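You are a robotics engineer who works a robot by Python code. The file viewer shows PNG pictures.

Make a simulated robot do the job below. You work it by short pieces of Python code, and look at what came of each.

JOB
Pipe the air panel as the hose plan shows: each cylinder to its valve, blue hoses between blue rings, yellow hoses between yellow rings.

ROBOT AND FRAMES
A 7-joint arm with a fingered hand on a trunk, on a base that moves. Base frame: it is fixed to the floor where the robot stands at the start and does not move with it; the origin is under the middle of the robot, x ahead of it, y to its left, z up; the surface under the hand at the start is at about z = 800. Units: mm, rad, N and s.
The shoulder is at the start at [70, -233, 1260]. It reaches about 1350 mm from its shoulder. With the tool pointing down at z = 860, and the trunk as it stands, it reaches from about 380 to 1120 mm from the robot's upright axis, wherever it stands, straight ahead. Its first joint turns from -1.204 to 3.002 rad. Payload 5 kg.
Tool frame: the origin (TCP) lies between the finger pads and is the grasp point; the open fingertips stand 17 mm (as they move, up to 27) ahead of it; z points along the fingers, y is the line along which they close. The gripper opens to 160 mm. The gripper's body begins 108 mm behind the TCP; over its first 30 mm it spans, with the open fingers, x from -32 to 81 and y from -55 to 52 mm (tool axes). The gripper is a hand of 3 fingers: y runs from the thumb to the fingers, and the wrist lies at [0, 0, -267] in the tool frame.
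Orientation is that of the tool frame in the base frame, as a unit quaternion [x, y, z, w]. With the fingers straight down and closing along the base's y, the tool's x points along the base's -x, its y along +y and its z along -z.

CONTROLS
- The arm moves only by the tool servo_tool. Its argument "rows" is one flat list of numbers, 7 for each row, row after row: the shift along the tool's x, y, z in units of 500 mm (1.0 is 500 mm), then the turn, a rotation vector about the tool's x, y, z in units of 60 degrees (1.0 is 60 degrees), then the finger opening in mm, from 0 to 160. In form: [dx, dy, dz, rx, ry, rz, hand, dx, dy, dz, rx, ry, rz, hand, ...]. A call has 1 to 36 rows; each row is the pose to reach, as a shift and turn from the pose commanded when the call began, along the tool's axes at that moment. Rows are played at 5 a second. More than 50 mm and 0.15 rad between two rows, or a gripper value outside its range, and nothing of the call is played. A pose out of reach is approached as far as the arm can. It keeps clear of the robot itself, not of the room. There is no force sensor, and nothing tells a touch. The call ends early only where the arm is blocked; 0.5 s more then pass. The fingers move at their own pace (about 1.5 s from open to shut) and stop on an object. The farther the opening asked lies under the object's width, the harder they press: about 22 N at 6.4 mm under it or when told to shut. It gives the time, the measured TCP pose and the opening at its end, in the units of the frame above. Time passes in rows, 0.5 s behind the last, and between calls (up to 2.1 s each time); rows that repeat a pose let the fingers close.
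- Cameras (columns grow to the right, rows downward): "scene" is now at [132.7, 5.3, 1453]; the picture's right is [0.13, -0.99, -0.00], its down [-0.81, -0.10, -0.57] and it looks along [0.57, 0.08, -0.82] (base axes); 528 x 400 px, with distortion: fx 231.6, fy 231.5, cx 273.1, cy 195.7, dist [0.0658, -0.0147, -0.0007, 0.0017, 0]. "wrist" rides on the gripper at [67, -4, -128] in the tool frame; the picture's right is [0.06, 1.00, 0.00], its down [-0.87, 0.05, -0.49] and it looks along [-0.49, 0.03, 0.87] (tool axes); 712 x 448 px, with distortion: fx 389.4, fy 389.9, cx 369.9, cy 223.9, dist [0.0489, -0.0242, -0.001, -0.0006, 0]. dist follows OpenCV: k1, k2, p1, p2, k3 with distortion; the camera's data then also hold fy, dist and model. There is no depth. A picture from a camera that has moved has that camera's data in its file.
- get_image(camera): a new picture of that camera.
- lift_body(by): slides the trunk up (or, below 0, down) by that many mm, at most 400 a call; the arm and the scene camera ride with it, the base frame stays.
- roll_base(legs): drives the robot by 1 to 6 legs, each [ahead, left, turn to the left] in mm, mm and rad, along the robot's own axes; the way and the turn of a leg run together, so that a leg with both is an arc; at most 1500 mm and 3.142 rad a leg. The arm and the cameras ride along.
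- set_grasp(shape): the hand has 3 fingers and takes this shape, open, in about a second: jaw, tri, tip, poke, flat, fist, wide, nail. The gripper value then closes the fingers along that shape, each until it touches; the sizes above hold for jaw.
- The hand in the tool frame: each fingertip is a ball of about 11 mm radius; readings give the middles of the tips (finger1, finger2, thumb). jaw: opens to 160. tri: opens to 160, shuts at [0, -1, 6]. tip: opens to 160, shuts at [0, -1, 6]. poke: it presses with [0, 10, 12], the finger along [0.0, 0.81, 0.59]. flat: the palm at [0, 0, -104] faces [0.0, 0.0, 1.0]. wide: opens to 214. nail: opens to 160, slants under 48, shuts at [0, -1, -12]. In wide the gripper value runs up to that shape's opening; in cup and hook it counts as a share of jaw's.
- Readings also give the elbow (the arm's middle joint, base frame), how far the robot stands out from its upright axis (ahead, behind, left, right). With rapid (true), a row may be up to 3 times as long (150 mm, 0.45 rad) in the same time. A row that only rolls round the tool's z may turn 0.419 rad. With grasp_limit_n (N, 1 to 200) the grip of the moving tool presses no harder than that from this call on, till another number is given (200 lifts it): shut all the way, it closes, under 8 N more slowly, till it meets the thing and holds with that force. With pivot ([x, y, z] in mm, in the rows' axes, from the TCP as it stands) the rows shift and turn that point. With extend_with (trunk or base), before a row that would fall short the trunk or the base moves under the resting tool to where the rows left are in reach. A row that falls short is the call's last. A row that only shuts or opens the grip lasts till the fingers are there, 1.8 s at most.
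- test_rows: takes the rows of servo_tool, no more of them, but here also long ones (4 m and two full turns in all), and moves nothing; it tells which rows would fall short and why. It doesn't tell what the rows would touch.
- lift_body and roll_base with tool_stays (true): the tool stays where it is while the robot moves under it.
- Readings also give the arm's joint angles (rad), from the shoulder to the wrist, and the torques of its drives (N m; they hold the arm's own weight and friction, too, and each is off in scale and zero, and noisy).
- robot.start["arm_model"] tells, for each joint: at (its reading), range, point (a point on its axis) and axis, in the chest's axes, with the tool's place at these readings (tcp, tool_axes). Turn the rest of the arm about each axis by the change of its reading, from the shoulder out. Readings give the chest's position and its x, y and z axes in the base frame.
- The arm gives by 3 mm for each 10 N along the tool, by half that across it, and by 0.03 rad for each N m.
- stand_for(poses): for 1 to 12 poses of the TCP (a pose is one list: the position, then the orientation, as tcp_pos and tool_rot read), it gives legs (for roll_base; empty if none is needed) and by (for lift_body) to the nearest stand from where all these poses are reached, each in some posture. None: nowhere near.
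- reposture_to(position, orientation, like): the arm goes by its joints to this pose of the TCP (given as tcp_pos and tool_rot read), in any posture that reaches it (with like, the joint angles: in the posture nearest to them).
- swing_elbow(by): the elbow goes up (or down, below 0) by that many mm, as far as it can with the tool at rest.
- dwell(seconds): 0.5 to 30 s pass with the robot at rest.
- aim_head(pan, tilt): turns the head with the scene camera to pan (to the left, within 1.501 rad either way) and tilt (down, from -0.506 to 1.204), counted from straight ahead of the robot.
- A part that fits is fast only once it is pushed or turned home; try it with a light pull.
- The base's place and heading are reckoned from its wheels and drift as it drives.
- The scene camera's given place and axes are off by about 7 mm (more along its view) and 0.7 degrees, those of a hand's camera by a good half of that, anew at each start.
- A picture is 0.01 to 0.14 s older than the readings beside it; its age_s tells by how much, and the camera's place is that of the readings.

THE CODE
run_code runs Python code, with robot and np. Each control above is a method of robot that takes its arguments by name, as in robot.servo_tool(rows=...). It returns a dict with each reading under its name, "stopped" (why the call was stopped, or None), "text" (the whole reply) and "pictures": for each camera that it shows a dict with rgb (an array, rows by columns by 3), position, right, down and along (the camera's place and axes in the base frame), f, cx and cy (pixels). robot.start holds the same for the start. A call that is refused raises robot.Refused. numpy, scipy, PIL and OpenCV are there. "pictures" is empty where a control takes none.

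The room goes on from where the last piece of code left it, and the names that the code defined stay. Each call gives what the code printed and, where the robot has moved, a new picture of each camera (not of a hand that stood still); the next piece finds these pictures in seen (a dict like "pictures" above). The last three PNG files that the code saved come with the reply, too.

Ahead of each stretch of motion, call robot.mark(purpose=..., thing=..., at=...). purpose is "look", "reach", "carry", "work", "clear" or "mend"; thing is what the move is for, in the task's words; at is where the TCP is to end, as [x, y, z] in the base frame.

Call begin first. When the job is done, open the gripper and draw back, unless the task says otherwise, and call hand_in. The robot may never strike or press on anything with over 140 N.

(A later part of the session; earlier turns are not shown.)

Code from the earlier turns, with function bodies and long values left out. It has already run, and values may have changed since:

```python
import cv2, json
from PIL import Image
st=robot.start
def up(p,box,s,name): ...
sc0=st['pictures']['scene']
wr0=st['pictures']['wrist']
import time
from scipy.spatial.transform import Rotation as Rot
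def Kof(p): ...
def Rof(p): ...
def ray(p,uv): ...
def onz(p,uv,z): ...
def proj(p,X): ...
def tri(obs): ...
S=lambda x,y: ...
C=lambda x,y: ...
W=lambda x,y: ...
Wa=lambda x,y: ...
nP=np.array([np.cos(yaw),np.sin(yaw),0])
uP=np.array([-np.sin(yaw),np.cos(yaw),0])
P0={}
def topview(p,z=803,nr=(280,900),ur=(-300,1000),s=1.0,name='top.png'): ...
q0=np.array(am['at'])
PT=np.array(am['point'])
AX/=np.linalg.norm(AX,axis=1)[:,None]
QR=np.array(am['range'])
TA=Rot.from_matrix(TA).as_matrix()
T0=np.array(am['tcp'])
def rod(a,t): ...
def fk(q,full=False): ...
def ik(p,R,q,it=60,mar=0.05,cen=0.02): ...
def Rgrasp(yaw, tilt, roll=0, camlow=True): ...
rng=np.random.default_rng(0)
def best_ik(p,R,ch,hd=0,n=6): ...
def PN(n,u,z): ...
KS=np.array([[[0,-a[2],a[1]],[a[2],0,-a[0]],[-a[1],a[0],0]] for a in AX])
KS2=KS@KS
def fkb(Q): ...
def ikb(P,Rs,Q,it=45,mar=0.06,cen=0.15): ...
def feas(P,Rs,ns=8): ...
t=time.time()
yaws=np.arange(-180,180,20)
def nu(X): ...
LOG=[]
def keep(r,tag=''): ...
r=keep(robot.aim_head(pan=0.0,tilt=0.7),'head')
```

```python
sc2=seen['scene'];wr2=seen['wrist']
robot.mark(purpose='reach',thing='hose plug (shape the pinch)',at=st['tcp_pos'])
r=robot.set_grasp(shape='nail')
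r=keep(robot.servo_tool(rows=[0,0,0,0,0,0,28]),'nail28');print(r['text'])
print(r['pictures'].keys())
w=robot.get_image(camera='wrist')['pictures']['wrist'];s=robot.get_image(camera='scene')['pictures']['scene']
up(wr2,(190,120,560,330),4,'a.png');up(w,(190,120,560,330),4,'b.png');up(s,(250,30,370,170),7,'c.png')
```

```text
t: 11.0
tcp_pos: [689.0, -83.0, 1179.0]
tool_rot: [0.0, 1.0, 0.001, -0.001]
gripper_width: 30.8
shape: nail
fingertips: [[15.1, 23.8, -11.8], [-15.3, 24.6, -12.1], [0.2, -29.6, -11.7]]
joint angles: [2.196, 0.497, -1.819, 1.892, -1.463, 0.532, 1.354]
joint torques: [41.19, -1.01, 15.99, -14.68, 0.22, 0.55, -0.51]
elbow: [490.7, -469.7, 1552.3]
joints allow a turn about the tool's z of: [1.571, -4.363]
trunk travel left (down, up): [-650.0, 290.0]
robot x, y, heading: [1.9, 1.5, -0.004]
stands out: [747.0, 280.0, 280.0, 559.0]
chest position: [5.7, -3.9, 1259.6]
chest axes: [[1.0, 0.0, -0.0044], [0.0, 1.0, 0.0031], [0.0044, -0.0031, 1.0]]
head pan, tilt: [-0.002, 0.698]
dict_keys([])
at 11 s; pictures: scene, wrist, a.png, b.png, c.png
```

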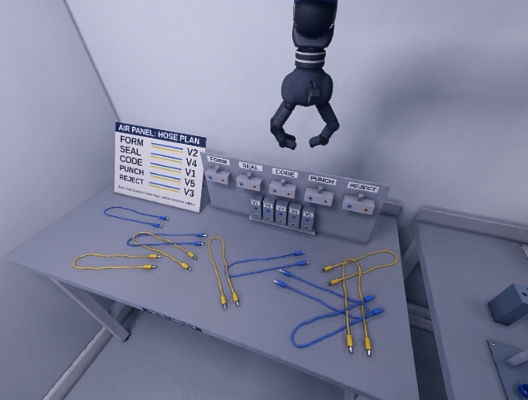

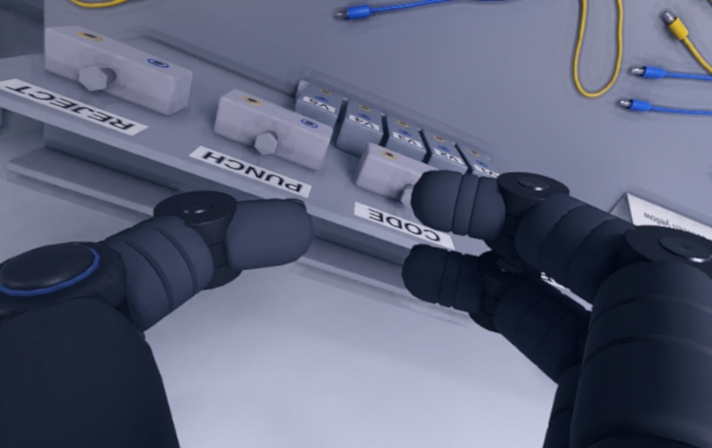

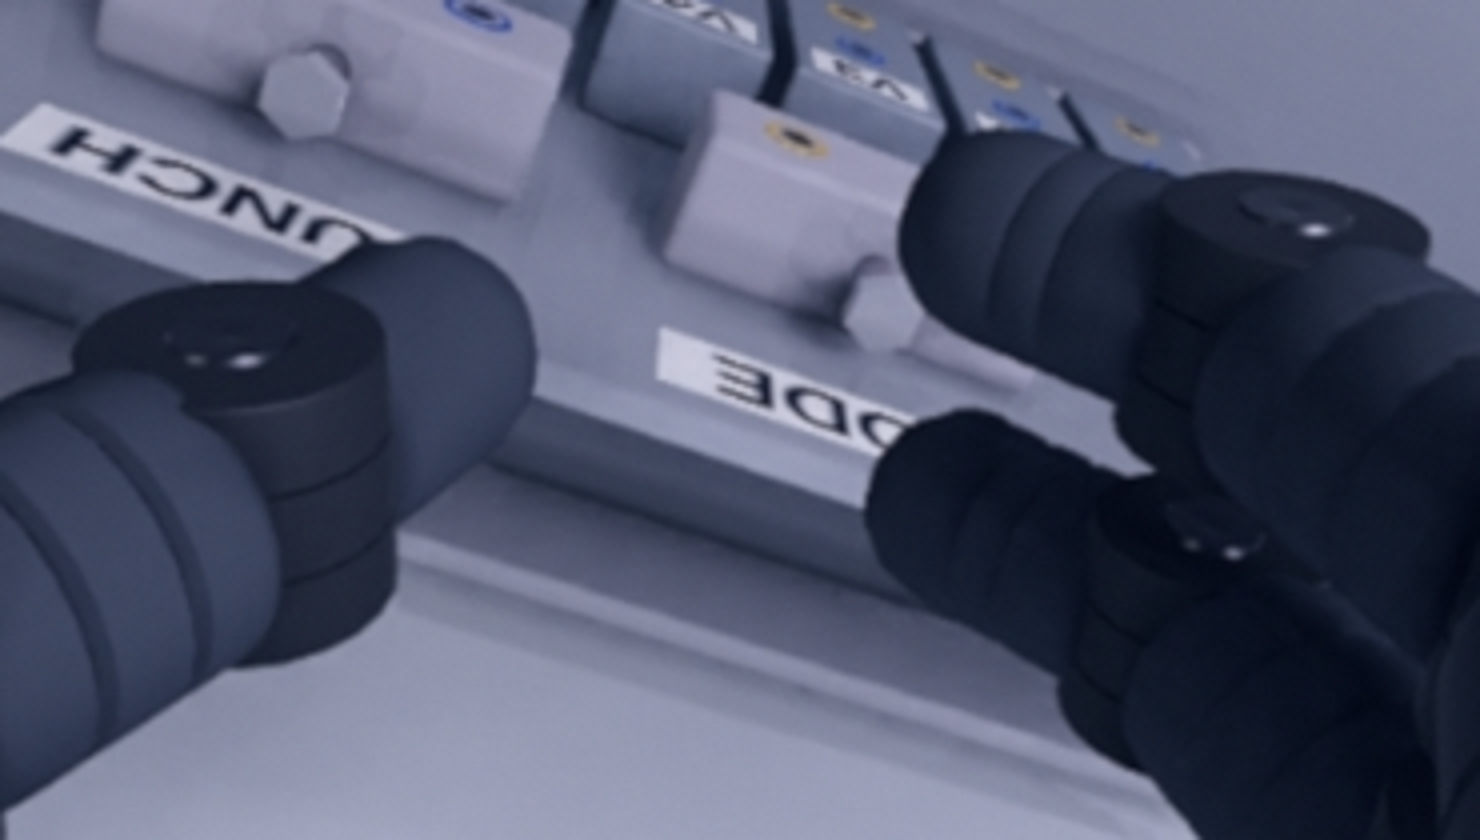

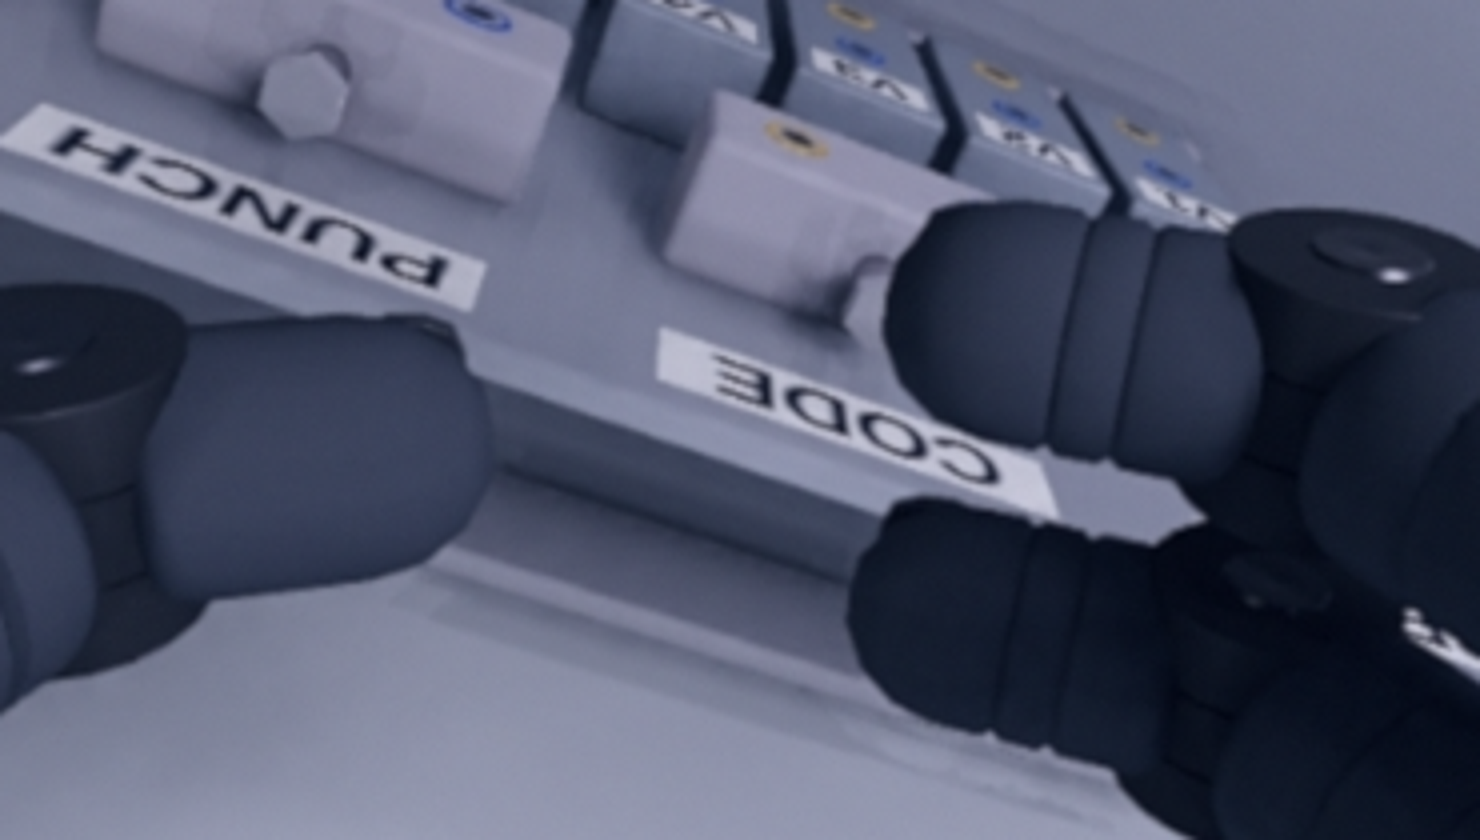

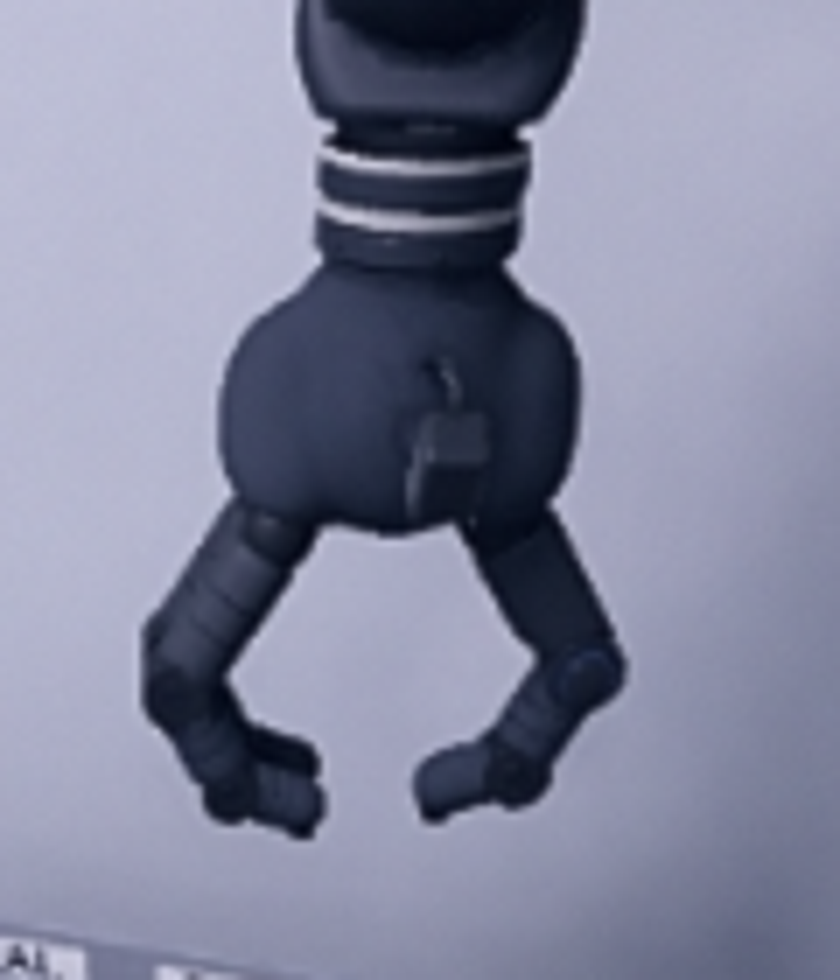

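```python
sc3=seen['scene'];wr3=seen['wrist']
YP=-19.2
ports0={}
for i in range(5):
    ports0['V%dy'%(i+1)]=(310-49*i,843);ports0['V%db'%(i+1)]=(310-49*i,881)
for i,nm in enumerate(['FORM','SEAL','CODE','PUNCH','REJECT']):
    ports0[nm+'y']=(211+(2-i)*121.5-24,983);ports0[nm+'b']=(211+(2-i)*121.5+24,983)
def stand_eval(nb,ub,hd,dz,items,ns=6):
    Rb=rod(np.array([0,0,1.]),np.radians(hd+YP));c=PN(nb,ub,1260+dz)
    return feas([Rb.T@(p-c) for p,R in items],[Rb.T@R for p,R in items],ns)
names=['V1y','V3y','V5y','V5b','FORMb','CODEy','REJECTy']
items=[(PN(690,*ports0[k]),Rgrasp(YP,8)) for k in names]
for k in ['b1a','b2a','y1b','y2a','y3a','b3a','b4a','y4a','b5a','y5a']:
    a,b=P0[k];d=b-a;items.append((a+d/3,Rgrasp(np.degrees(np.arctan2(d[1],d[0])),0)));names.append(k)
print(' '*22,' '.join('%5s'%n[:5] for n in names))
for dz in (280,150):
 for nb in (0,-120):
  for ub in (0,300,550):
    for hd in (19,0,-25):
        m,Q,_=stand_eval(nb,ub,hd,dz,items)
        print('%4d %4d %4d %4d   '%(dz,nb,ub,hd),' '.join('%5s'%('.' if v<0 else '%.2f'%v) for v in m))
```

```text
V1y   V3y   V5y   V5b FORMb CODEy REJEC   b1a   b2a   y1b   y2a   y3a   b3a   b4a   y4a   b5a   y5a
 280    0    0   19     0.31  0.30  0.27  0.18  0.22  0.26  0.26     .  0.12     .  0.22  0.31  0.23  0.29  0.30  0.26  0.26
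 280    0    0    0     0.15  0.28  0.28  0.29     .  0.28  0.29     .     .     .     .  0.20  0.25  0.29  0.28  0.28  0.27
 280    0    0  -25        .     .  0.13  0.08     .     .  0.07     .     .     .     .  0.16  0.11  0.12  0.27  0.25  0.29
 280    0  300   19     0.29  0.28  0.30  0.31  0.26  0.27  0.38  0.25  0.18  0.18  0.37  0.32  0.30  0.36  0.37  0.55  0.34
 280    0  300    0     0.28  0.34  0.47  0.39  0.27  0.28  0.26  0.10  0.22  0.20  0.26  0.33  0.26  0.33  0.35  0.27  0.43
 280    0  300  -25     0.28  0.28  0.28  0.32     .  0.31  0.29     .  0.09  0.17  0.20  0.18  0.21  0.27  0.36  0.29  0.44
 280    0  550   19     0.47  0.53  0.70  0.60  0.31  0.34  0.72  0.19  0.24  0.22  0.20  0.16  0.41  0.56  0.74  0.70  0.24
 280    0  550    0     0.34  0.30  0.53  0.41  0.28  0.35  0.36  0.21  0.24  0.16  0.06  0.24  0.42  0.29  0.20  0.47  0.30
 280    0  550  -25     0.30  0.37  0.32  0.42  0.34  0.31  0.38  0.13  0.21  0.17  0.18  0.19  0.34  0.14  0.24  0.26  0.19
 280 -120    0   19     0.30  0.33  0.35  0.27  0.16  0.29  0.24     .  0.07  0.06  0.20  0.20  0.30  0.31  0.17  0.27  0.28
 280 -120    0    0     0.13  0.25  0.31  0.31     .  0.25  0.29     .     .     .     .  0.23  0.22  0.32  0.36  0.30  0.17
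 280 -120    0  -25        .     .     .     .     .     .  0.27     .     .     .     .     .     .  0.06  0.18  0.27  0.33
 280 -120  300   19     0.29  0.32  0.54  0.38  0.26  0.25  0.30  0.19  0.21  0.20  0.19  0.17  0.34  0.37  0.51  0.57  0.43
 280 -120  300    0     0.33  0.34  0.41  0.36  0.29  0.27  0.27     .  0.20  0.21  0.23  0.18  0.27  0.10  0.21  0.27  0.18
 280 -120  300  -25     0.17  0.14  0.38  0.24     .  0.29  0.33     .     .     .  0.06  0.19  0.29  0.25  0.28  0.29  0.19
 280 -120  550   19     0.39  0.46  0.52  0.50  0.26  0.36  0.46  0.23  0.34  0.21  0.18  0.19  0.47  0.60  0.62  0.68  0.17
 280 -120  550    0     0.35  0.32  0.34  0.42  0.32  0.21  0.38  0.18  0.23  0.21  0.19  0.16  0.41  0.30  0.23  0.45  0.16
 280 -120  550  -25     0.27  0.43  0.33  0.29  0.29  0.29  0.27     .  0.24  0.19  0.22  0.18  0.32  0.28  0.34  0.35  0.21
 150    0    0   19     0.25  0.28  0.26  0.27  0.23  0.26  0.20     .  0.10     .  0.06  0.33  0.22  0.28  0.26  0.21  0.11
 150    0    0    0     0.22  0.29  0.30  0.30     .  0.30  0.30     .     .     .     .  0.15  0.23  0.30  0.36     .  0.24
 150    0    0  -25        .     .  0.10  0.10     .     .  0.36     .     .     .     .     .  0.10     .  0.26  0.26  0.28
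 150    0  300   19     0.27  0.28  0.21  0.29  0.28  0.18  0.28     .     .  0.17  0.33     .  0.21  0.21  0.18  0.36  0.12
 150    0  300    0        .  0.31  0.27  0.29  0.30  0.26  0.20  0.08  0.09     .     .  0.26  0.24  0.26     .  0.22  0.21
 150    0  300  -25     0.27  0.29  0.07  0.30     .  0.31     .     .     .     .     .  0.29  0.27  0.30  0.29  0.26     .
 150    0  550   19     0.28  0.25  0.40  0.48  0.19  0.11  0.61     .  0.18  0.06  0.23     .  0.34  0.36  0.58  0.08  0.30
 150    0  550    0     0.34  0.26  0.27  0.24  0.32  0.20  0.34  0.06  0.21     .     .     .     .  0.07  0.22  0.41  0.33
 150    0  550  -25     0.30  0.35  0.30  0.29  0.35  0.33  0.26  0.11  0.22     .  0.06     .  0.27  0.29  0.30  0.30  0.06
 150 -120    0   19     0.24  0.27  0.28  0.27  0.20  0.26  0.21     .  0.11     .  0.09  0.31  0.25  0.28  0.27     .  0.29
 150 -120    0    0     0.17  0.10  0.26  0.27     .  0.28  0.31     .     .     .     .  0.21  0.06  0.31     .     .  0.28
 150 -120    0  -25        .     .     .     .     .     .  0.27     .     .     .     .     .     .  0.06  0.19  0.28  0.32
 150 -120  300   19     0.25  0.25  0.34  0.28  0.24  0.19  0.39  0.13  0.18     .  0.33     .  0.22  0.24  0.25  0.35  0.31
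 150 -120  300    0     0.31  0.31  0.29  0.28     .  0.27  0.22  0.06  0.20  0.06     .     .  0.25  0.27     .  0.31  0.06
 150 -120  300  -25     0.06  0.29  0.32  0.28     .  0.28  0.28     .     .     .  0.06     .  0.26     .  0.28  0.27     .
 150 -120  550   19     0.33  0.36  0.42  0.45  0.21  0.41  0.38  0.15  0.21  0.06     .  0.13  0.31  0.40  0.34  0.69  0.37
 150 -120  550    0     0.28  0.25  0.26  0.10     .  0.22  0.38  0.17  0.23     .     .     .  0.24     .  0.24  0.22  0.34
 150 -120  550  -25     0.28  0.31  0.27  0.29  0.29  0.28  0.24     .  0.21  0.20  0.06     .  0.25  0.29  0.36  0.26  0.09
at 11 s; pictures: none, as the robot has not moved
```

```python
class St: pass
G=St()
def pose_of(r): return np.array(r['tcp_pos'],float),Rot.from_quat(r['tool_rot']).as_matrix()
def upd(r,reset=False):
    G.r=r;G.p,G.R=pose_of(r)
    if reset: G.cp,G.cR=G.p.copy(),G.R.copy()
def brief(r):
    p,R=pose_of(r)
    print('t',r['t'],'nuz',nu(p),'ytr',ytr(R),'w',r['gripper_width'],'tips',r['fingertips'],'stopped',r['stopped']);print('   q',r['joint angles'],'tau',r['joint torques'],'elbow',nu(r['elbow']),'trunk',r['trunk travel left (down, up)'])
def Rt(yaw,tilt=0,roll=0): return Rgrasp(yaw+YP,tilt,roll)   # yaw in the panel frame
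def ytr(R):
    # yaw (panel frame), tilt, roll of a tool orientation
    M=R@Rgrasp(0,0).T; y,r_,t=Rot.from_matrix(M).as_euler('ZXY',degrees=True); return np.array([y-YP,-t,r_])
print(ytr(Rt(30,10,5)))
robot.mark(purpose='reach',thing='stand in front of the air panel',at=[783,308,1179])
r=robot.lift_body(by=280,tool_stays=True);brief(r)
b=PN(-40,400,0)
r=robot.roll_base(legs=[[b[0]-2,b[1]-1.5,0]]);brief(r);print(r['robot x, y, heading'])
r=robot.aim_head(pan=-0.42,tilt=0.98);upd(r,True);print(r['text'])
```

```text
[30. 10.  5.]
t 15.7 nuz [ 676.13  146.51 1178.3 ] ytr [19.2  -0.11  0.11] w 27.6 tips [[15.2, 24.5, -11.2], [-14.9, 24.4, -10.6], [-0.4, -25.6, -12.3]] stopped None
   q [1.868, 0.496, -1.967, 1.972, -1.239, 0.14, 1.45] tau [46.24, 2.21, 17.06, -7.8, 0.46, 0.39, -0.49] elbow [ 685.27 -258.62 1675.1 ] trunk [-930.0, 10.0]
t 18.8 nuz [ 637.6   547.54 1178.6 ] ytr [19.09 -0.11  0.11] w 27.6 tips [[15.2, 24.5, -11.2], [-14.9, 24.4, -10.6], [-0.4, -25.6, -12.3]] stopped None
   q [1.868, 0.496, -1.967, 1.972, -1.241, 0.14, 1.45] tau [46.04, 0.72, 18.15, -8.96, 0.15, 0.41, -0.33] elbow [ 647.15  140.33 1673.4 ] trunk [-929.0, 11.0]
[94.9, 394.5, -0.001]
t: 20.1
tcp_pos: [782.8, 306.6, 1179.5]
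tool_rot: [0.002, 1.0, 0.001, -0.001]
gripper_width: 27.6
shape: nail
fingertips: [[15.2, 24.5, -11.2], [-14.9, 24.4, -10.6], [-0.4, -25.6, -12.3]]
joint angles: [1.868, 0.494, -1.967, 1.972, -1.241, 0.14, 1.45]
joint torques: [45.69, 1.45, 17.42, -7.63, 0.42, 0.6, -0.57]
elbow: [656.9, -79.3, 1672.9]
trunk travel left (down, up): [-929.0, 11.0]
robot x, y, heading: [94.8, 394.3, -0.001]
stands out: [736.0, 280.0, 280.0, 564.0]
chest position: [103.7, 386.3, 1538.6]
chest axes: [[1.0, -0.0024, -0.0048], [0.0024, 1.0, 0.0031], [0.0048, -0.0031, 1.0]]
head pan, tilt: [-0.419, 0.979]
at 20 s; pictures: scene, wrist
```

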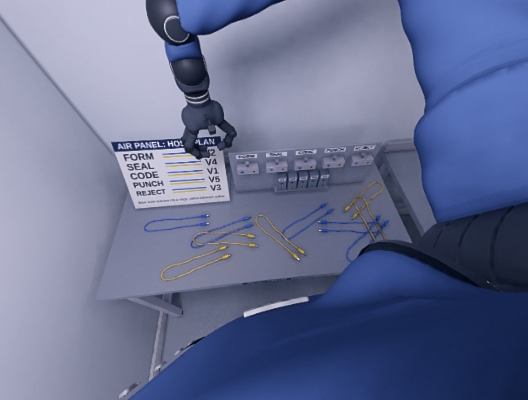

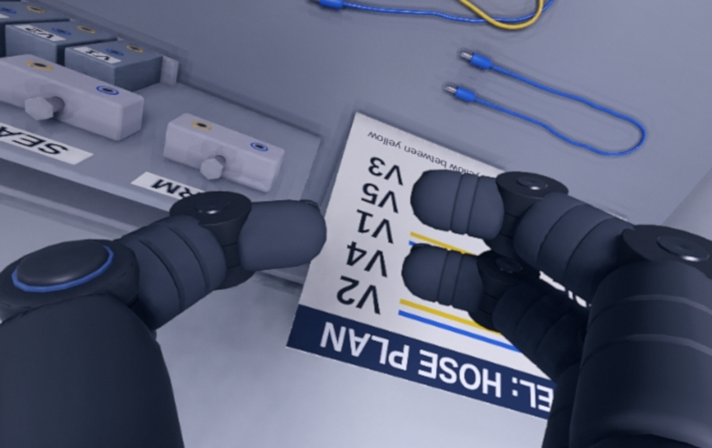

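```python
sc4=seen['scene'];wr4=seen['wrist']
from scipy.interpolate import PchipInterpolator
def cur(): return np.r_[nu(G.cp),G.ytr]
def P_(v): return PN(v[0],v[1],v[2])
def mkpath(wps,grips=None,vmax=42,wmax=7.5,ramp=2.0,minrows=1,start=None):
    # wps: [n,u,z,yaw,tilt,roll] in the panel frame; smooth path through them, eased at both ends
    Wp=np.array([cur() if start is None else start]+[list(w) for w in wps],float)
    g=np.array([G.grip]+(list(grips) if grips is not None else [G.grip]*len(wps)),float)
    d=np.diff(Wp,axis=0);L=np.maximum(np.maximum(np.linalg.norm(d[:,:3],axis=1)/vmax,np.linalg.norm(d[:,3:],axis=1)/wmax),1e-3)
    s=np.r_[0,np.cumsum(L)];f=PchipInterpolator(s,np.c_[Wp,g]) if len(s)>2 else (lambda x:np.c_[Wp,g][0]+np.outer(x/s[-1],np.c_[Wp,g][1]-np.c_[Wp,g][0]))
    ss=np.linspace(0,s[-1],400);X=f(ss);dd=np.diff(X,axis=0)
    c=np.r_[0,np.cumsum(np.maximum(np.maximum(np.linalg.norm(dd[:,:3],axis=1)/vmax,np.linalg.norm(dd[:,3:6],axis=1)/wmax),1e-9))]
    N=max(minrows,int(np.ceil(c[-1]+min(ramp,c[-1]))))
    tt=np.linspace(0,N,200);rr=min(ramp,N/2) if ramp>0 else 1e-6
    v=np.minimum(1,np.minimum(tt,N-tt)/rr+1e-6);cs=np.r_[0,np.cumsum((v[1:]+v[:-1])/2)];cs*=c[-1]/cs[-1]
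    out=f(np.interp(np.interp(np.arange(1,N+1),tt,cs),c,ss));out[-1]=np.r_[Wp[-1],g[-1]]
    return out
def torows(path):
    rows=[]
    for v in path:
        dp=G.cR.T@(P_(v)-G.cp);rv=Rot.from_matrix(G.cR.T@Rt(*v[3:6])).as_rotvec()
        rows+=[*(dp/500),*(rv/np.radians(60)),float(np.clip(v[6],0,160))]
    return [float(x) for x in rows]
def test(path):
    r=robot.test_rows(rows=torows(path[:36]));print(r['text']);return r
def play(path,tag='',quiet=False,**kw):
    path=np.array(path)
    k=int(np.ceil(len(path)/36))
    for ch in np.array_split(path,k):
        r=robot.servo_tool(rows=torows(ch),**kw);upd(r);LOG.append((tag,r))
        G.grip=ch[-1][6]
        e=np.linalg.norm(G.p-P_(ch[-1]));ea=np.degrees(np.linalg.norm(Rot.from_matrix(G.R.T@Rt(*ch[-1][3:6])).as_rotvec()))
        if r['stopped'] or e>12 or ea>4:
            print('!!! SHORT',round(e,1),round(ea,1));print(r['text'])
            G.cp,G.cR=G.p.copy(),G.R.copy();y=ytr(G.R);y[0]+=360*np.round(((G.ytr[0]+ch[-1][3])/2-y[0])/360);G.ytr=y;G.ok=False;return r
        G.cp=P_(ch[-1]);G.cR=Rt(*ch[-1][3:6]);G.ytr=ch[-1][3:6].copy()
    G.ok=True
    if not quiet: brief(r);print('   err nuz',nu(G.p-G.cp),'ang',(ytr(G.R)-G.ytr+180)%360-180)
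    return r
def go(wps,grips=None,tag='',hold=0,kw={},quiet=False,**k):
    p=mkpath(wps,grips,**k)
    if hold:p=np.vstack([p]+[p[-1:]]*hold)
    return play(p,tag,quiet,**kw)
def simpath(path,q=None):
    q=np.array(G.r['joint angles'] if q is None else q);ch=np.array(G.r['chest position']);Rc=np.array(G.r['chest axes']).T
    for v in path:
        q,e1,e2=ik(Rc.T@(P_(v)-ch),Rc.T@Rt(*v[3:6]),q,14,mar=.02,cen=.004)
        if e1>3 or e2>.03: print('  fail at',v,q,round(e1,1),round(e2,2));return q
    print('  ok',q,'elbow',nu(Rc@fk(q,True)[2][3]+ch));return q
G.ytr=ytr(G.R);G.grip=28
for yw in (-89,271):
    p=mkpath([[520,490,1050,(19+yw)/2,0,0],[504,470,880,yw,0,0]]);print(len(p));simpath(p)
    test(p[::2] if len(p)>36 else p)
for nm,(n_,u_,yw) in {'y1a':(457,590,-57),'y1b':(417,577,-55),'y3a':(400,291,237),'y3b':(421,264,237),'y4a':(600,17,143),'y5a':(413,-61,205)}.items():
    print(nm);p=mkpath([[n_,u_,815,yw,0,0]]);simpath(p);test(p[::2])
```

```text
17
  fail at [506.92 474.41 953.09 -67.41   0.     0.    28.  ] [ 1.42  0.61 -1.95  2.1  -1.19 -0.32  2.92] 7.8 0.05
would fall short: row 14, 15, 16, 17 (row 14: joint 5, 7 at its end (1 is at the shoulder); short by 11.0 mm and 0.07 rad; another posture of the arm reaches the last pose; with extend_with the robot looks for a place from which the rows are in reach)
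fingertips at the last pose, as now bent (base frame): [[658.0, 285.0, 890.0], [649.0, 256.0, 891.0], [606.0, 286.0, 892.0]]
36
  ok [ 1.43  0.52 -2.14  2.03 -1.04 -0.38 -2.95] elbow [ 657.42  129.41 1448.99]
would fall short: row 26, 27, 28, 29, 30, 31, 32, 33, 34, 35, 36 (row 26: joint 5, 7 at its end (1 is at the shoulder); short by 2.0 mm and 1.518 rad; another posture of the arm reaches the last pose; with extend_with the robot looks for a place from which the rows are in reach)
fingertips at the last pose, as now bent (base frame): [[658.0, 285.0, 890.0], [649.0, 256.0, 891.0], [606.0, 286.0, 892.0]]
y1a
  ok [ 1.2   0.33 -1.94  1.83 -1.18 -0.46  2.8 ] elbow [ 628.29  228.76 1329.  ]
every row is in reach
fingertips at the last pose, as now bent (base frame): [[646.0, 427.0, 825.0], [653.0, 398.0, 825.0], [601.0, 400.0, 827.0]]
y1b
  ok [ 1.19  0.32 -1.97  1.9  -1.19 -0.51  2.85] elbow [ 625.15  231.53 1321.7 ]
every row is in reach
fingertips at the last pose, as now bent (base frame): [[603.0, 428.0, 825.0], [611.0, 399.0, 825.0], [559.0, 400.0, 827.0]]
y3a
  ok [ 1.11  0.88 -2.04  2.2  -1.   -0.71 -2.63] elbow [ 557.9   -76.66 1352.23]
would fall short: row 14, 15, 16 (row 14: joint 5, 7 at its end (1 is at the shoulder); short by 6.0 mm and 1.204 rad; another posture of the arm reaches the last pose; with extend_with the robot looks for a place from which the rows are in reach)
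fingertips at the last pose, as now bent (base frame): [[503.0, 133.0, 829.0], [479.0, 116.0, 829.0], [461.0, 165.0, 830.0]]
y3b
  ok [ 1.11  0.95 -2.02  2.18 -0.97 -0.67 -2.73] elbow [ 540.99 -110.26 1366.  ]
would fall short: row 14, 15, 16 (row 14: joint 5, 7 at its end (1 is at the shoulder); short by 6.0 mm and 1.117 rad; another posture of the arm reaches the last pose; with extend_with the robot looks for a place from which the rows are in reach)
fingertips at the last pose, as now bent (base frame): [[514.0, 101.0, 829.0], [490.0, 84.0, 829.0], [472.0, 133.0, 831.0]]
y4a
  ok [ 1.18  1.32 -1.98  1.85 -0.82 -0.29 -1.72] elbow [ 428.17 -251.92 1459.44]
every row is in reach
fingertips at the last pose, as now bent (base frame): [[562.0, -208.0, 826.0], [545.0, -183.0, 826.0], [595.0, -167.0, 828.0]]
y5a
  ok [ 0.88  1.57 -1.93  2.07 -0.58 -0.44 -2.97] elbow [ 309.8  -320.62 1504.75]
would fall short: row 14 (row 14: joint 7 at its end (1 is at the shoulder); short by 1.0 mm and 0.297 rad; another posture of the arm reaches the last pose; with extend_with the robot looks for a place from which the rows are in reach)
fingertips at the last pose, as now bent (base frame): [[388.0, -216.0, 826.0], [359.0, -220.0, 826.0], [368.0, -168.0, 828.0]]
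at 20 s; pictures: scene, wrist
```

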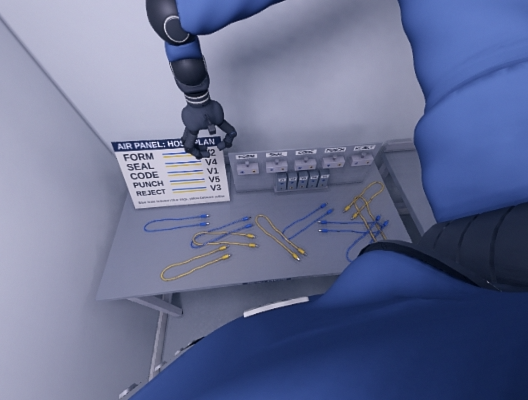

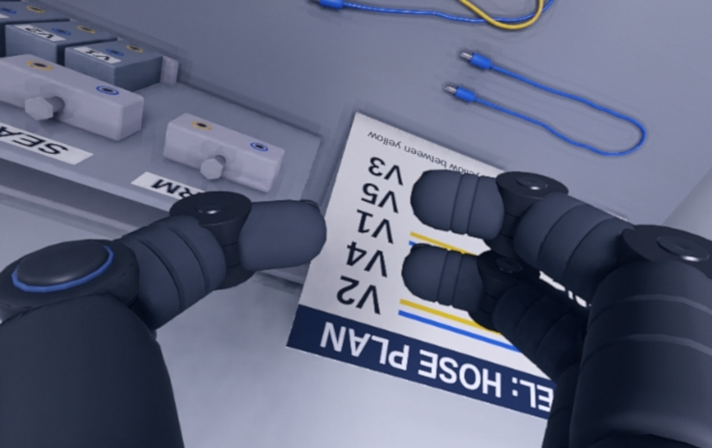

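```python
def torows(path):
    rows=[];prev=np.zeros(3)
    for v in path:
        dp=G.cR.T@(P_(v)-G.cp);rv=Rot.from_matrix(G.cR.T@Rt(*v[3:6])).as_rotvec();a=np.linalg.norm(rv)
        if a>1e-6:
            alt=rv*(a-2*np.pi)/a
            if np.linalg.norm(alt-prev)<np.linalg.norm(rv-prev): rv=alt
        prev=rv
        rows+=[*(dp/500),*(rv/np.radians(60)),float(np.clip(v[6],0,160))]
    return [float(x) for x in rows]
test(mkpath([[520,490,1050,145,0,0],[504,470,880,271,0,0]]))
test(mkpath([[400,291,815,237,0,0]]))
def wpic():
    r=robot.get_image(camera='wrist');p=r['pictures']['wrist'];p['tcp']=G.p.copy();p['Rt']=G.R.copy();p['tips']=np.array(G.r['fingertips']);return p
def spic(): return robot.get_image(camera='scene')['pictures']['scene']
hov=[440,590,900,-57,0,0]
robot.mark(purpose='reach',thing='yellow hose for FORM, first plug',at=list(P_([417,577,818])))
r=robot.set_grasp(shape='tip');upd(r);G.grip=160
p=mkpath([[520,570,1080,-15,0,0],hov],[40,30]);test(p);r=play(p,'hover y1')
W1=wpic();print({k:v for k,v in W1.items() if k!='rgb'})
```

```text
every row is in reach
fingertips at the last pose, as now bent (base frame): [[658.0, 285.0, 890.0], [649.0, 256.0, 891.0], [606.0, 286.0, 892.0]]
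every row is in reach
fingertips at the last pose, as now bent (base frame): [[501.0, 133.0, 825.0], [477.0, 115.0, 825.0], [458.0, 163.0, 827.0]]
every row is in reach
fingertips at the last pose, as now bent (base frame): [[694.0, 448.0, 892.0], [701.0, 419.0, 892.0], [522.0, 391.0, 894.0]]
t 24.1 nuz [439.6  589.14 897.6 ] ytr [-56.99   0.25   0.05] w 29.0 tips [[14.9, 25.4, 6.5], [-14.5, 24.9, 5.4], [-0.2, -26.8, 5.1]] stopped None
   q [1.395, 0.274, -2.044, 1.99, -1.161, -0.367, 3.007] tau [44.35, 2.0, 15.84, -0.15, 0.35, 0.21, -0.21] elbow [ 653.87  269.1  1430.3 ] trunk [-929.0, 11.0]
   err nuz [-0.4  -0.86 -2.4 ] ang [0.01 0.25 0.05]
{'position': array([ 589.9,  476.1, 1024.8]), 'right': array([ 0.95,  0.3 , -0.  ]), 'down': array([ 0.26, -0.83,  0.5 ]), 'along': array([ 0.15, -0.47, -0.87]), 'f': 389.4, 'cx': 369.9, 'cy': 223.9, 'fy': 389.9, 'dist': array([ 0.05, -0.02, -0.  , -0.  ,  0.  ]), 'model': 'radial', 'age_s': 0.017, 'tcp': array([608.9, 411.8, 897.6]), 'Rt': array([[-0.24,  0.97,  0.  ],
       [ 0.97,  0.24, -0.  ],
       [-0.  ,  0.  , -1.  ]]), 'tips': array([[ 14.9,  25.4,   6.5],
       [-14.5,  24.9,   5.4],
       [ -0.2, -26.8,   5.1]])}
at 24 s; pictures: scene, wrist
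```

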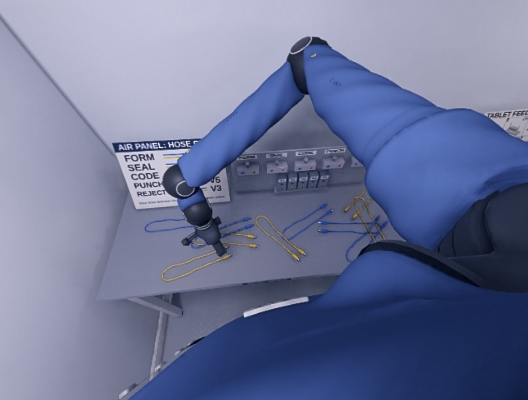

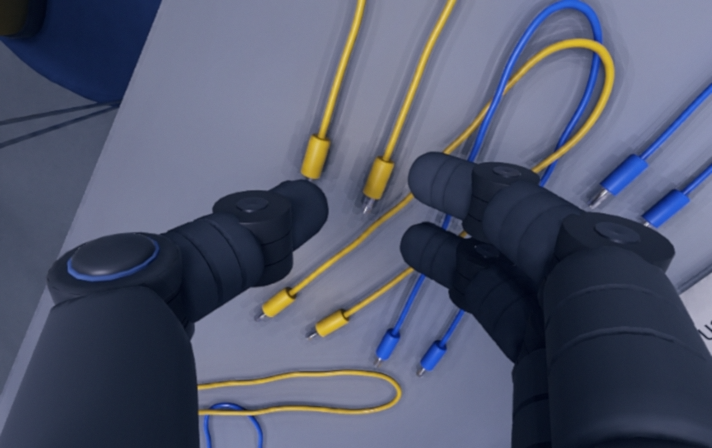

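```python
def zoom(p,box,s,name,marks=(),grid=10,gain=1.0):
    x0,y0,x1,y1=[int(v) for v in box]
    im=np.array(Image.fromarray(p['rgb']).crop((x0,y0,x1,y1)).resize(((x1-x0)*s,(y1-y0)*s),Image.BICUBIC))
    if gain!=1: im=np.clip(255*(im/255.)**(1/gain),0,255).astype(np.uint8)
    f=lambda x,y:(int(round((x-x0+.5)*s-.5)),int(round((y-y0+.5)*s-.5)))
    if grid:
        for x in range(-(-x0//grid)*grid,x1,grid):
            X=f(x,0)[0];cv2.line(im,(X,0),(X,6),(255,255,255));cv2.putText(im,str(x),(X-12,18),0,.4,(255,255,255))
        for y in range(-(-y0//grid)*grid,y1,grid):
            Y=f(0,y)[1];cv2.line(im,(0,Y),(6,Y),(255,255,255));cv2.putText(im,str(y),(8,Y+4),0,.4,(255,255,255))
    for m in marks:
        m=np.array(m,float)
        if m.ndim==1: cv2.drawMarker(im,f(*m),(255,0,0),cv2.MARKER_CROSS,9,1)
        else: cv2.polylines(im,[np.array([f(*q) for q in m],np.int32)],False,(255,0,0),1)
    if name: Image.fromarray(im).save(name)
    return im
zoom(W1,(290,120,410,230),9,'a.png');zoom(W1,(570,140,700,240),9,'b.png');zoom(W1,(245,275,460,385),6,'c.png');
```

```text
at 24 s; pictures: a.png, b.png, c.png
```

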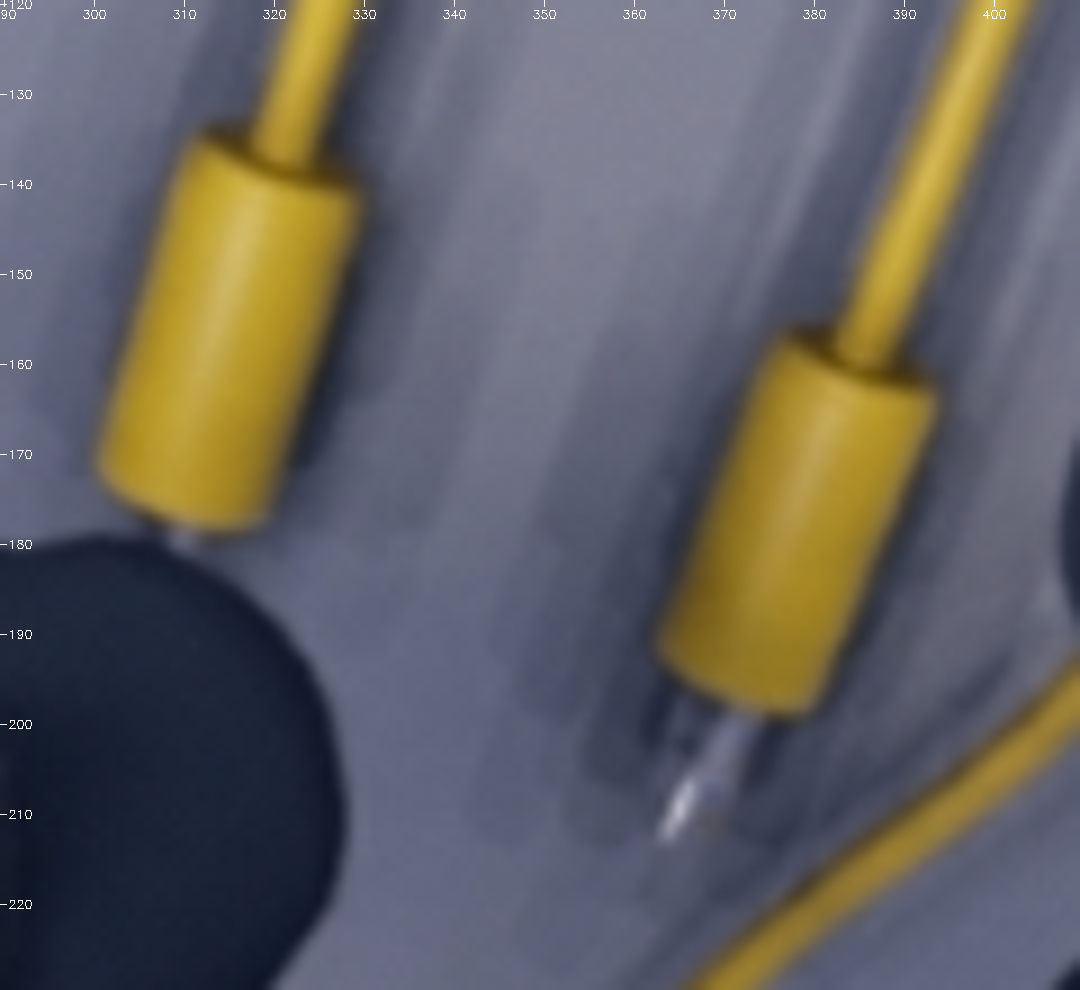

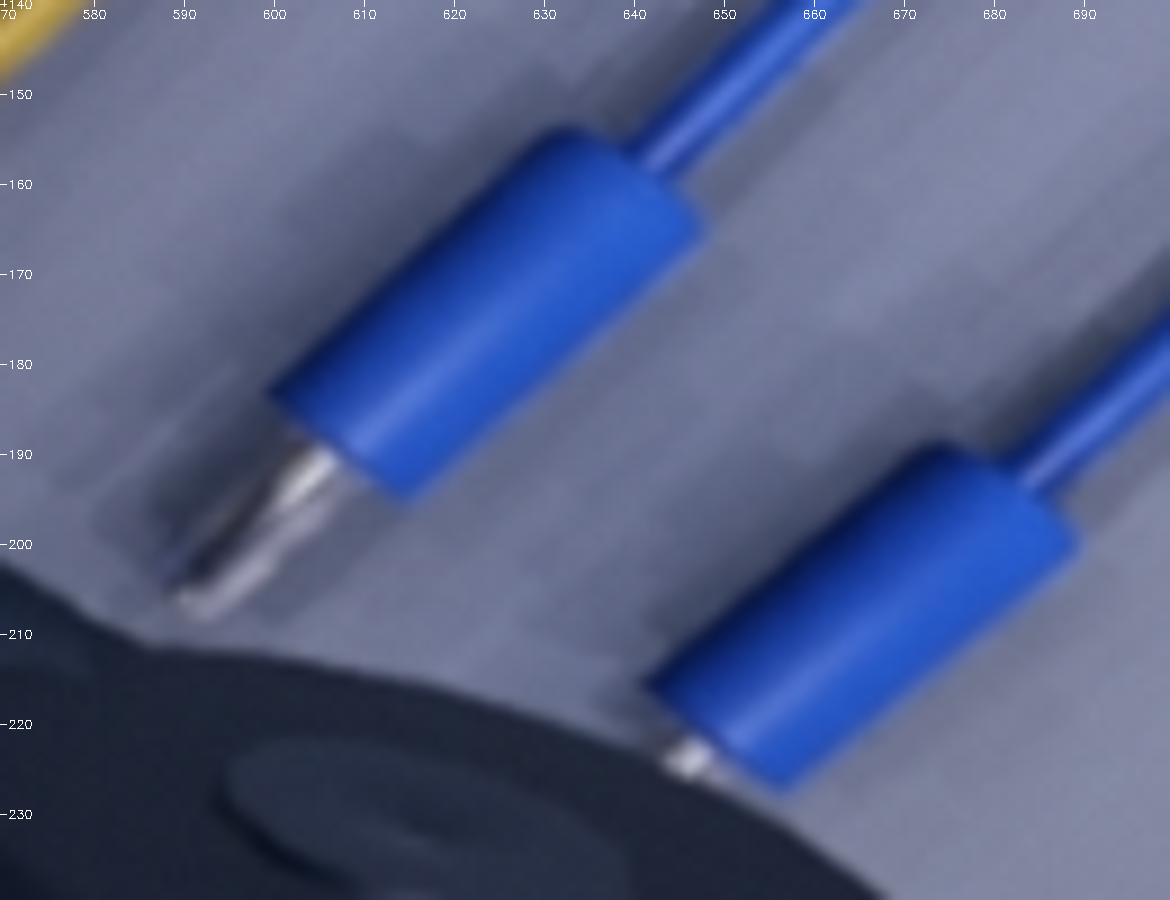

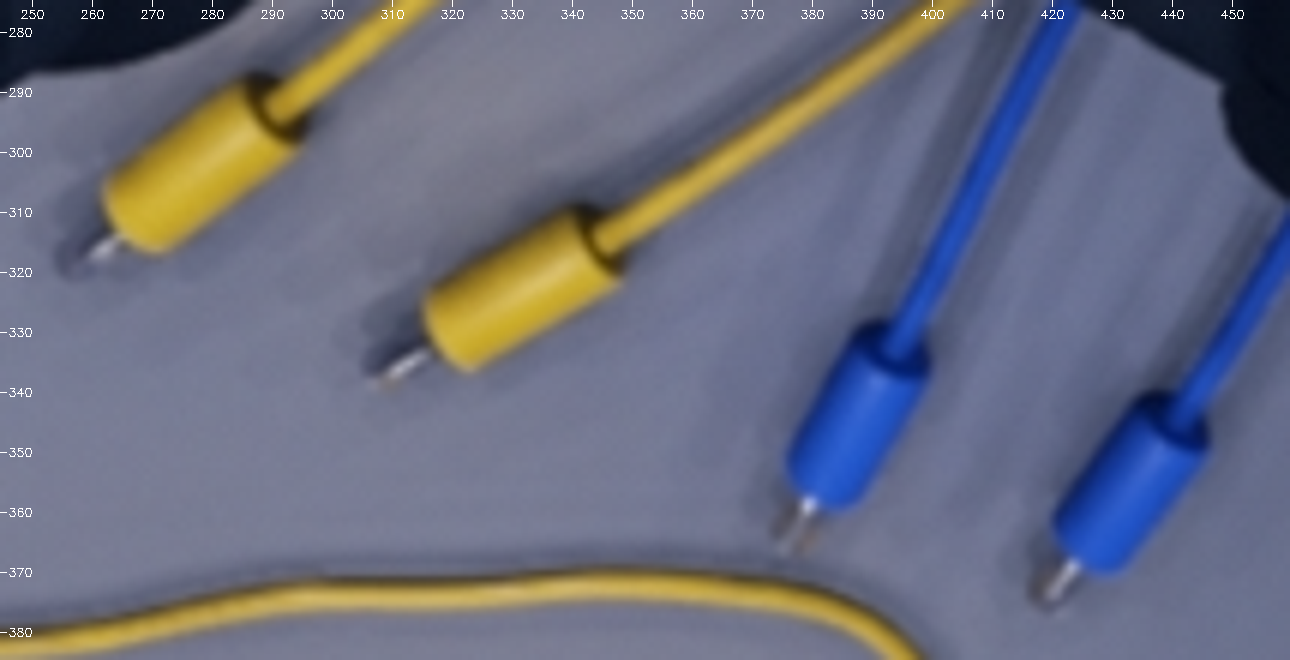

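```python
def camtool(p): return p['Rt'].T@(p['position']-p['tcp']),p['Rt'].T@Rof(p)
c0,Rc0=camtool(W1);print(c0);print(np.round(Rc0,4).tolist())
for p_,r_ in [(wr0,st),(wr4,None)]:
    if r_ is not None:
        a,b=pose_of(r_);p_['tcp']=a;p_['Rt']=b;p_['tips']=np.array(r_['fingertips']);print(camtool(p_)[0],np.round(camtool(p_)[1],4).tolist())
def tcam(c,Rc,p=W1):
    d={k:p[k] for k in('f','fy','cx','cy','dist')};d.update(position=c,right=Rc[:,0],down=Rc[:,1],along=Rc[:,2]);return d
def ballout(cam,X,r,n=60):
    v=X-cam['position'];D=np.linalg.norm(v);v=v/D;a=np.cross(v,[0.3,0.2,1]);a/=np.linalg.norm(a);b=np.cross(v,a)
    th=np.linspace(0,2*np.pi,n);rr=r*np.sqrt(1-(r/D)**2);cc=X-v*r*r/D
    return proj(cam,cc+rr*(np.outer(np.cos(th),a)+np.outer(np.sin(th),b)))
tc=tcam(c0,Rc0)
zoom(W1,(260,140,480,290),6,'a.png',[ballout(tc,X,11) for X in W1['tips']],gain=1.5);
zoom(wr4,(260,150,480,310),6,'b.png',[ballout(tc,X,11) for X in np.array([[15.2, 24.5, -11.2], [-14.9, 24.4, -10.6], [-0.4, -25.6, -12.3]])],gain=1.5);
zoom(wr0,(60,140,680,290),2,'c.png',[ballout(tc,X,11) for X in wr0['tips']],grid=50,gain=1.5);
```

```text
[  66.42   -2.99 -127.49]
[[0.065, -0.8684, -0.4916], [0.9979, 0.0578, 0.0298], [0.0025, -0.4924, 0.8703]]
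[  65.46   -4.84 -128.28] [[0.0619, -0.8687, -0.4914], [0.9981, 0.0535, 0.0311], [-0.0007, -0.4924, 0.8703]]
at 24 s; pictures: a.png, b.png, c.png
```

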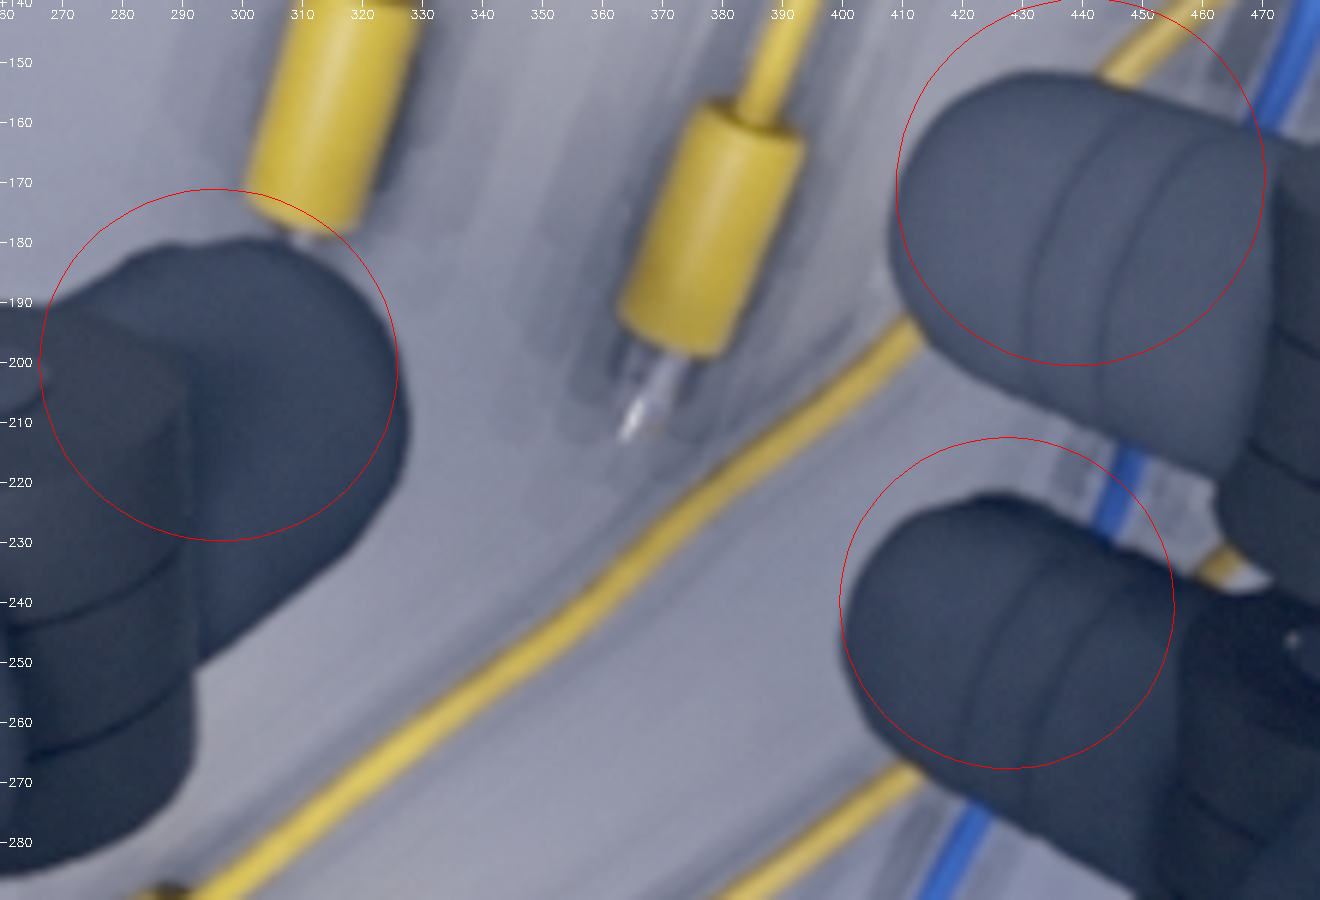

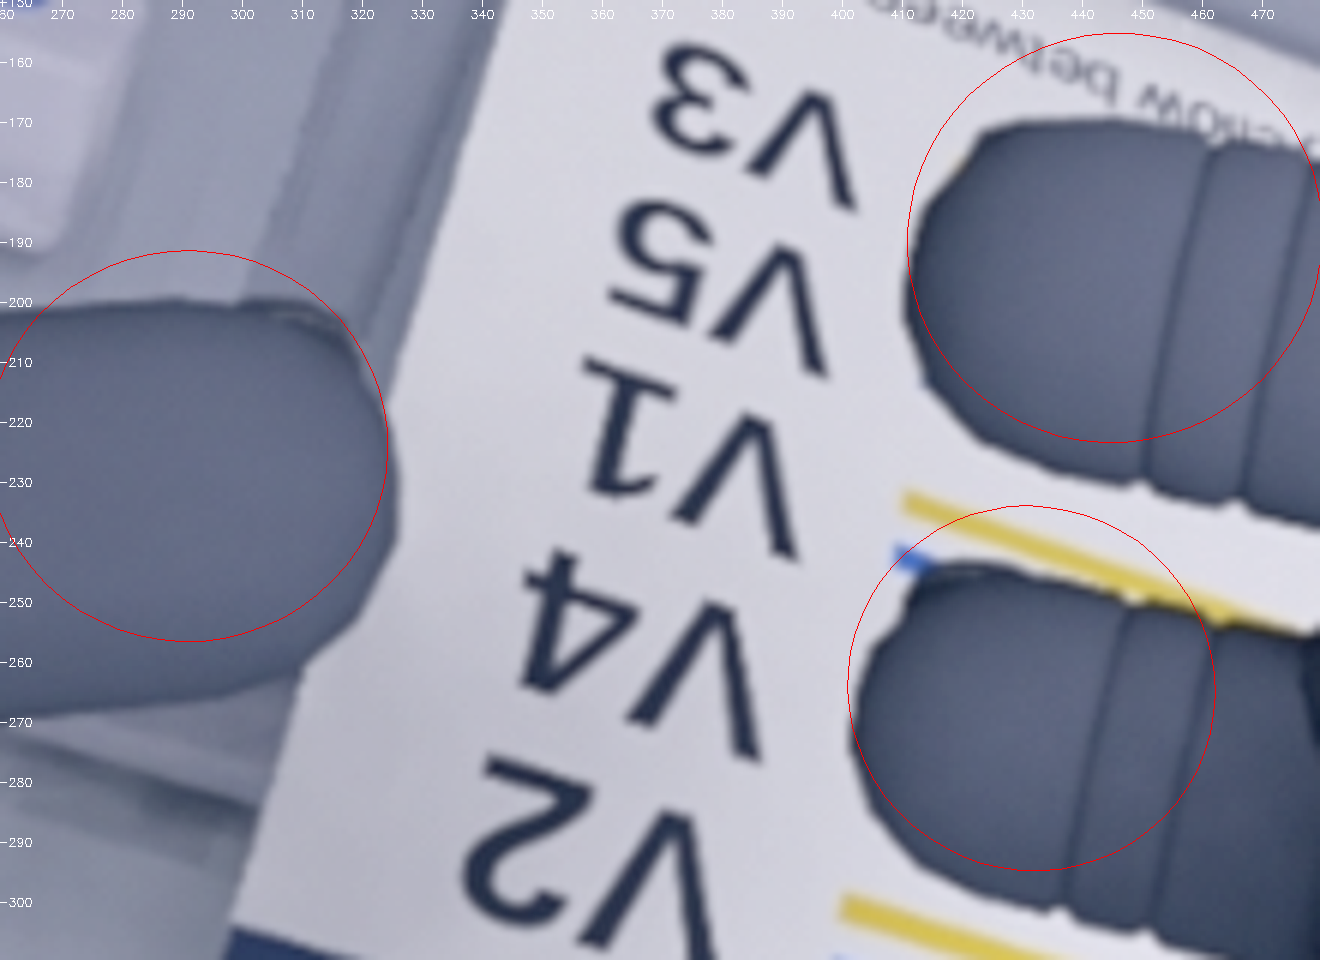

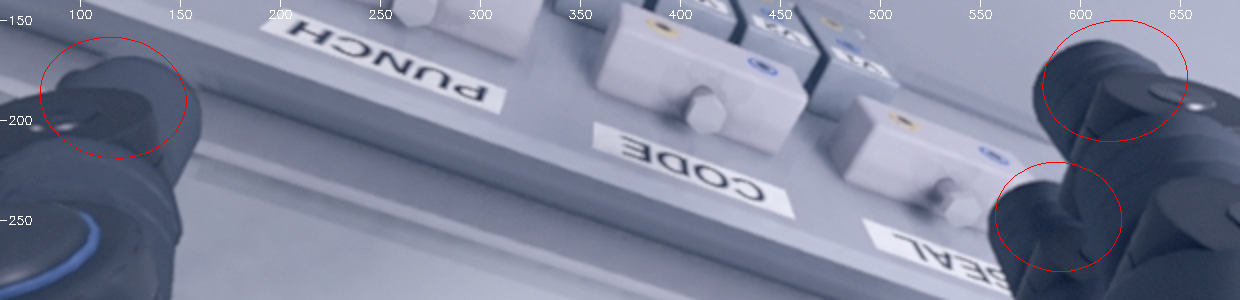

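```python
from scipy.optimize import least_squares
from scipy.ndimage import map_coordinates,gaussian_filter
r=robot.get_image(camera='wrist');print([k for k in r.keys()]);print(r.get('tcp_pos'),r.get('tool_rot'),r.get('fingertips'),r['pictures']['wrist']['position'],G.p)
def wpic():
    r=robot.get_image(camera='wrist');p=r['pictures']['wrist'];upd(r);p['tcp']=G.p.copy();p['Rt']=G.R.copy();p['tips']=np.array(r['fingertips']);p['w']=r['gripper_width'];p['cmd']=(G.cp.copy(),G.cR.copy());return p
if 'tcp_pos' in r:
    W1=wpic();print(camtool(W1)[0],np.round(camtool(W1)[1],4).tolist(),nu(G.p),ytr(G.R))
```

```text
['stopped', 'text', 'taken', 'pictures']
None None None [ 589.9  476.1 1024.8] [608.9 411.8 897.6]
at 24 s; pictures: none, as the robot has not moved
```

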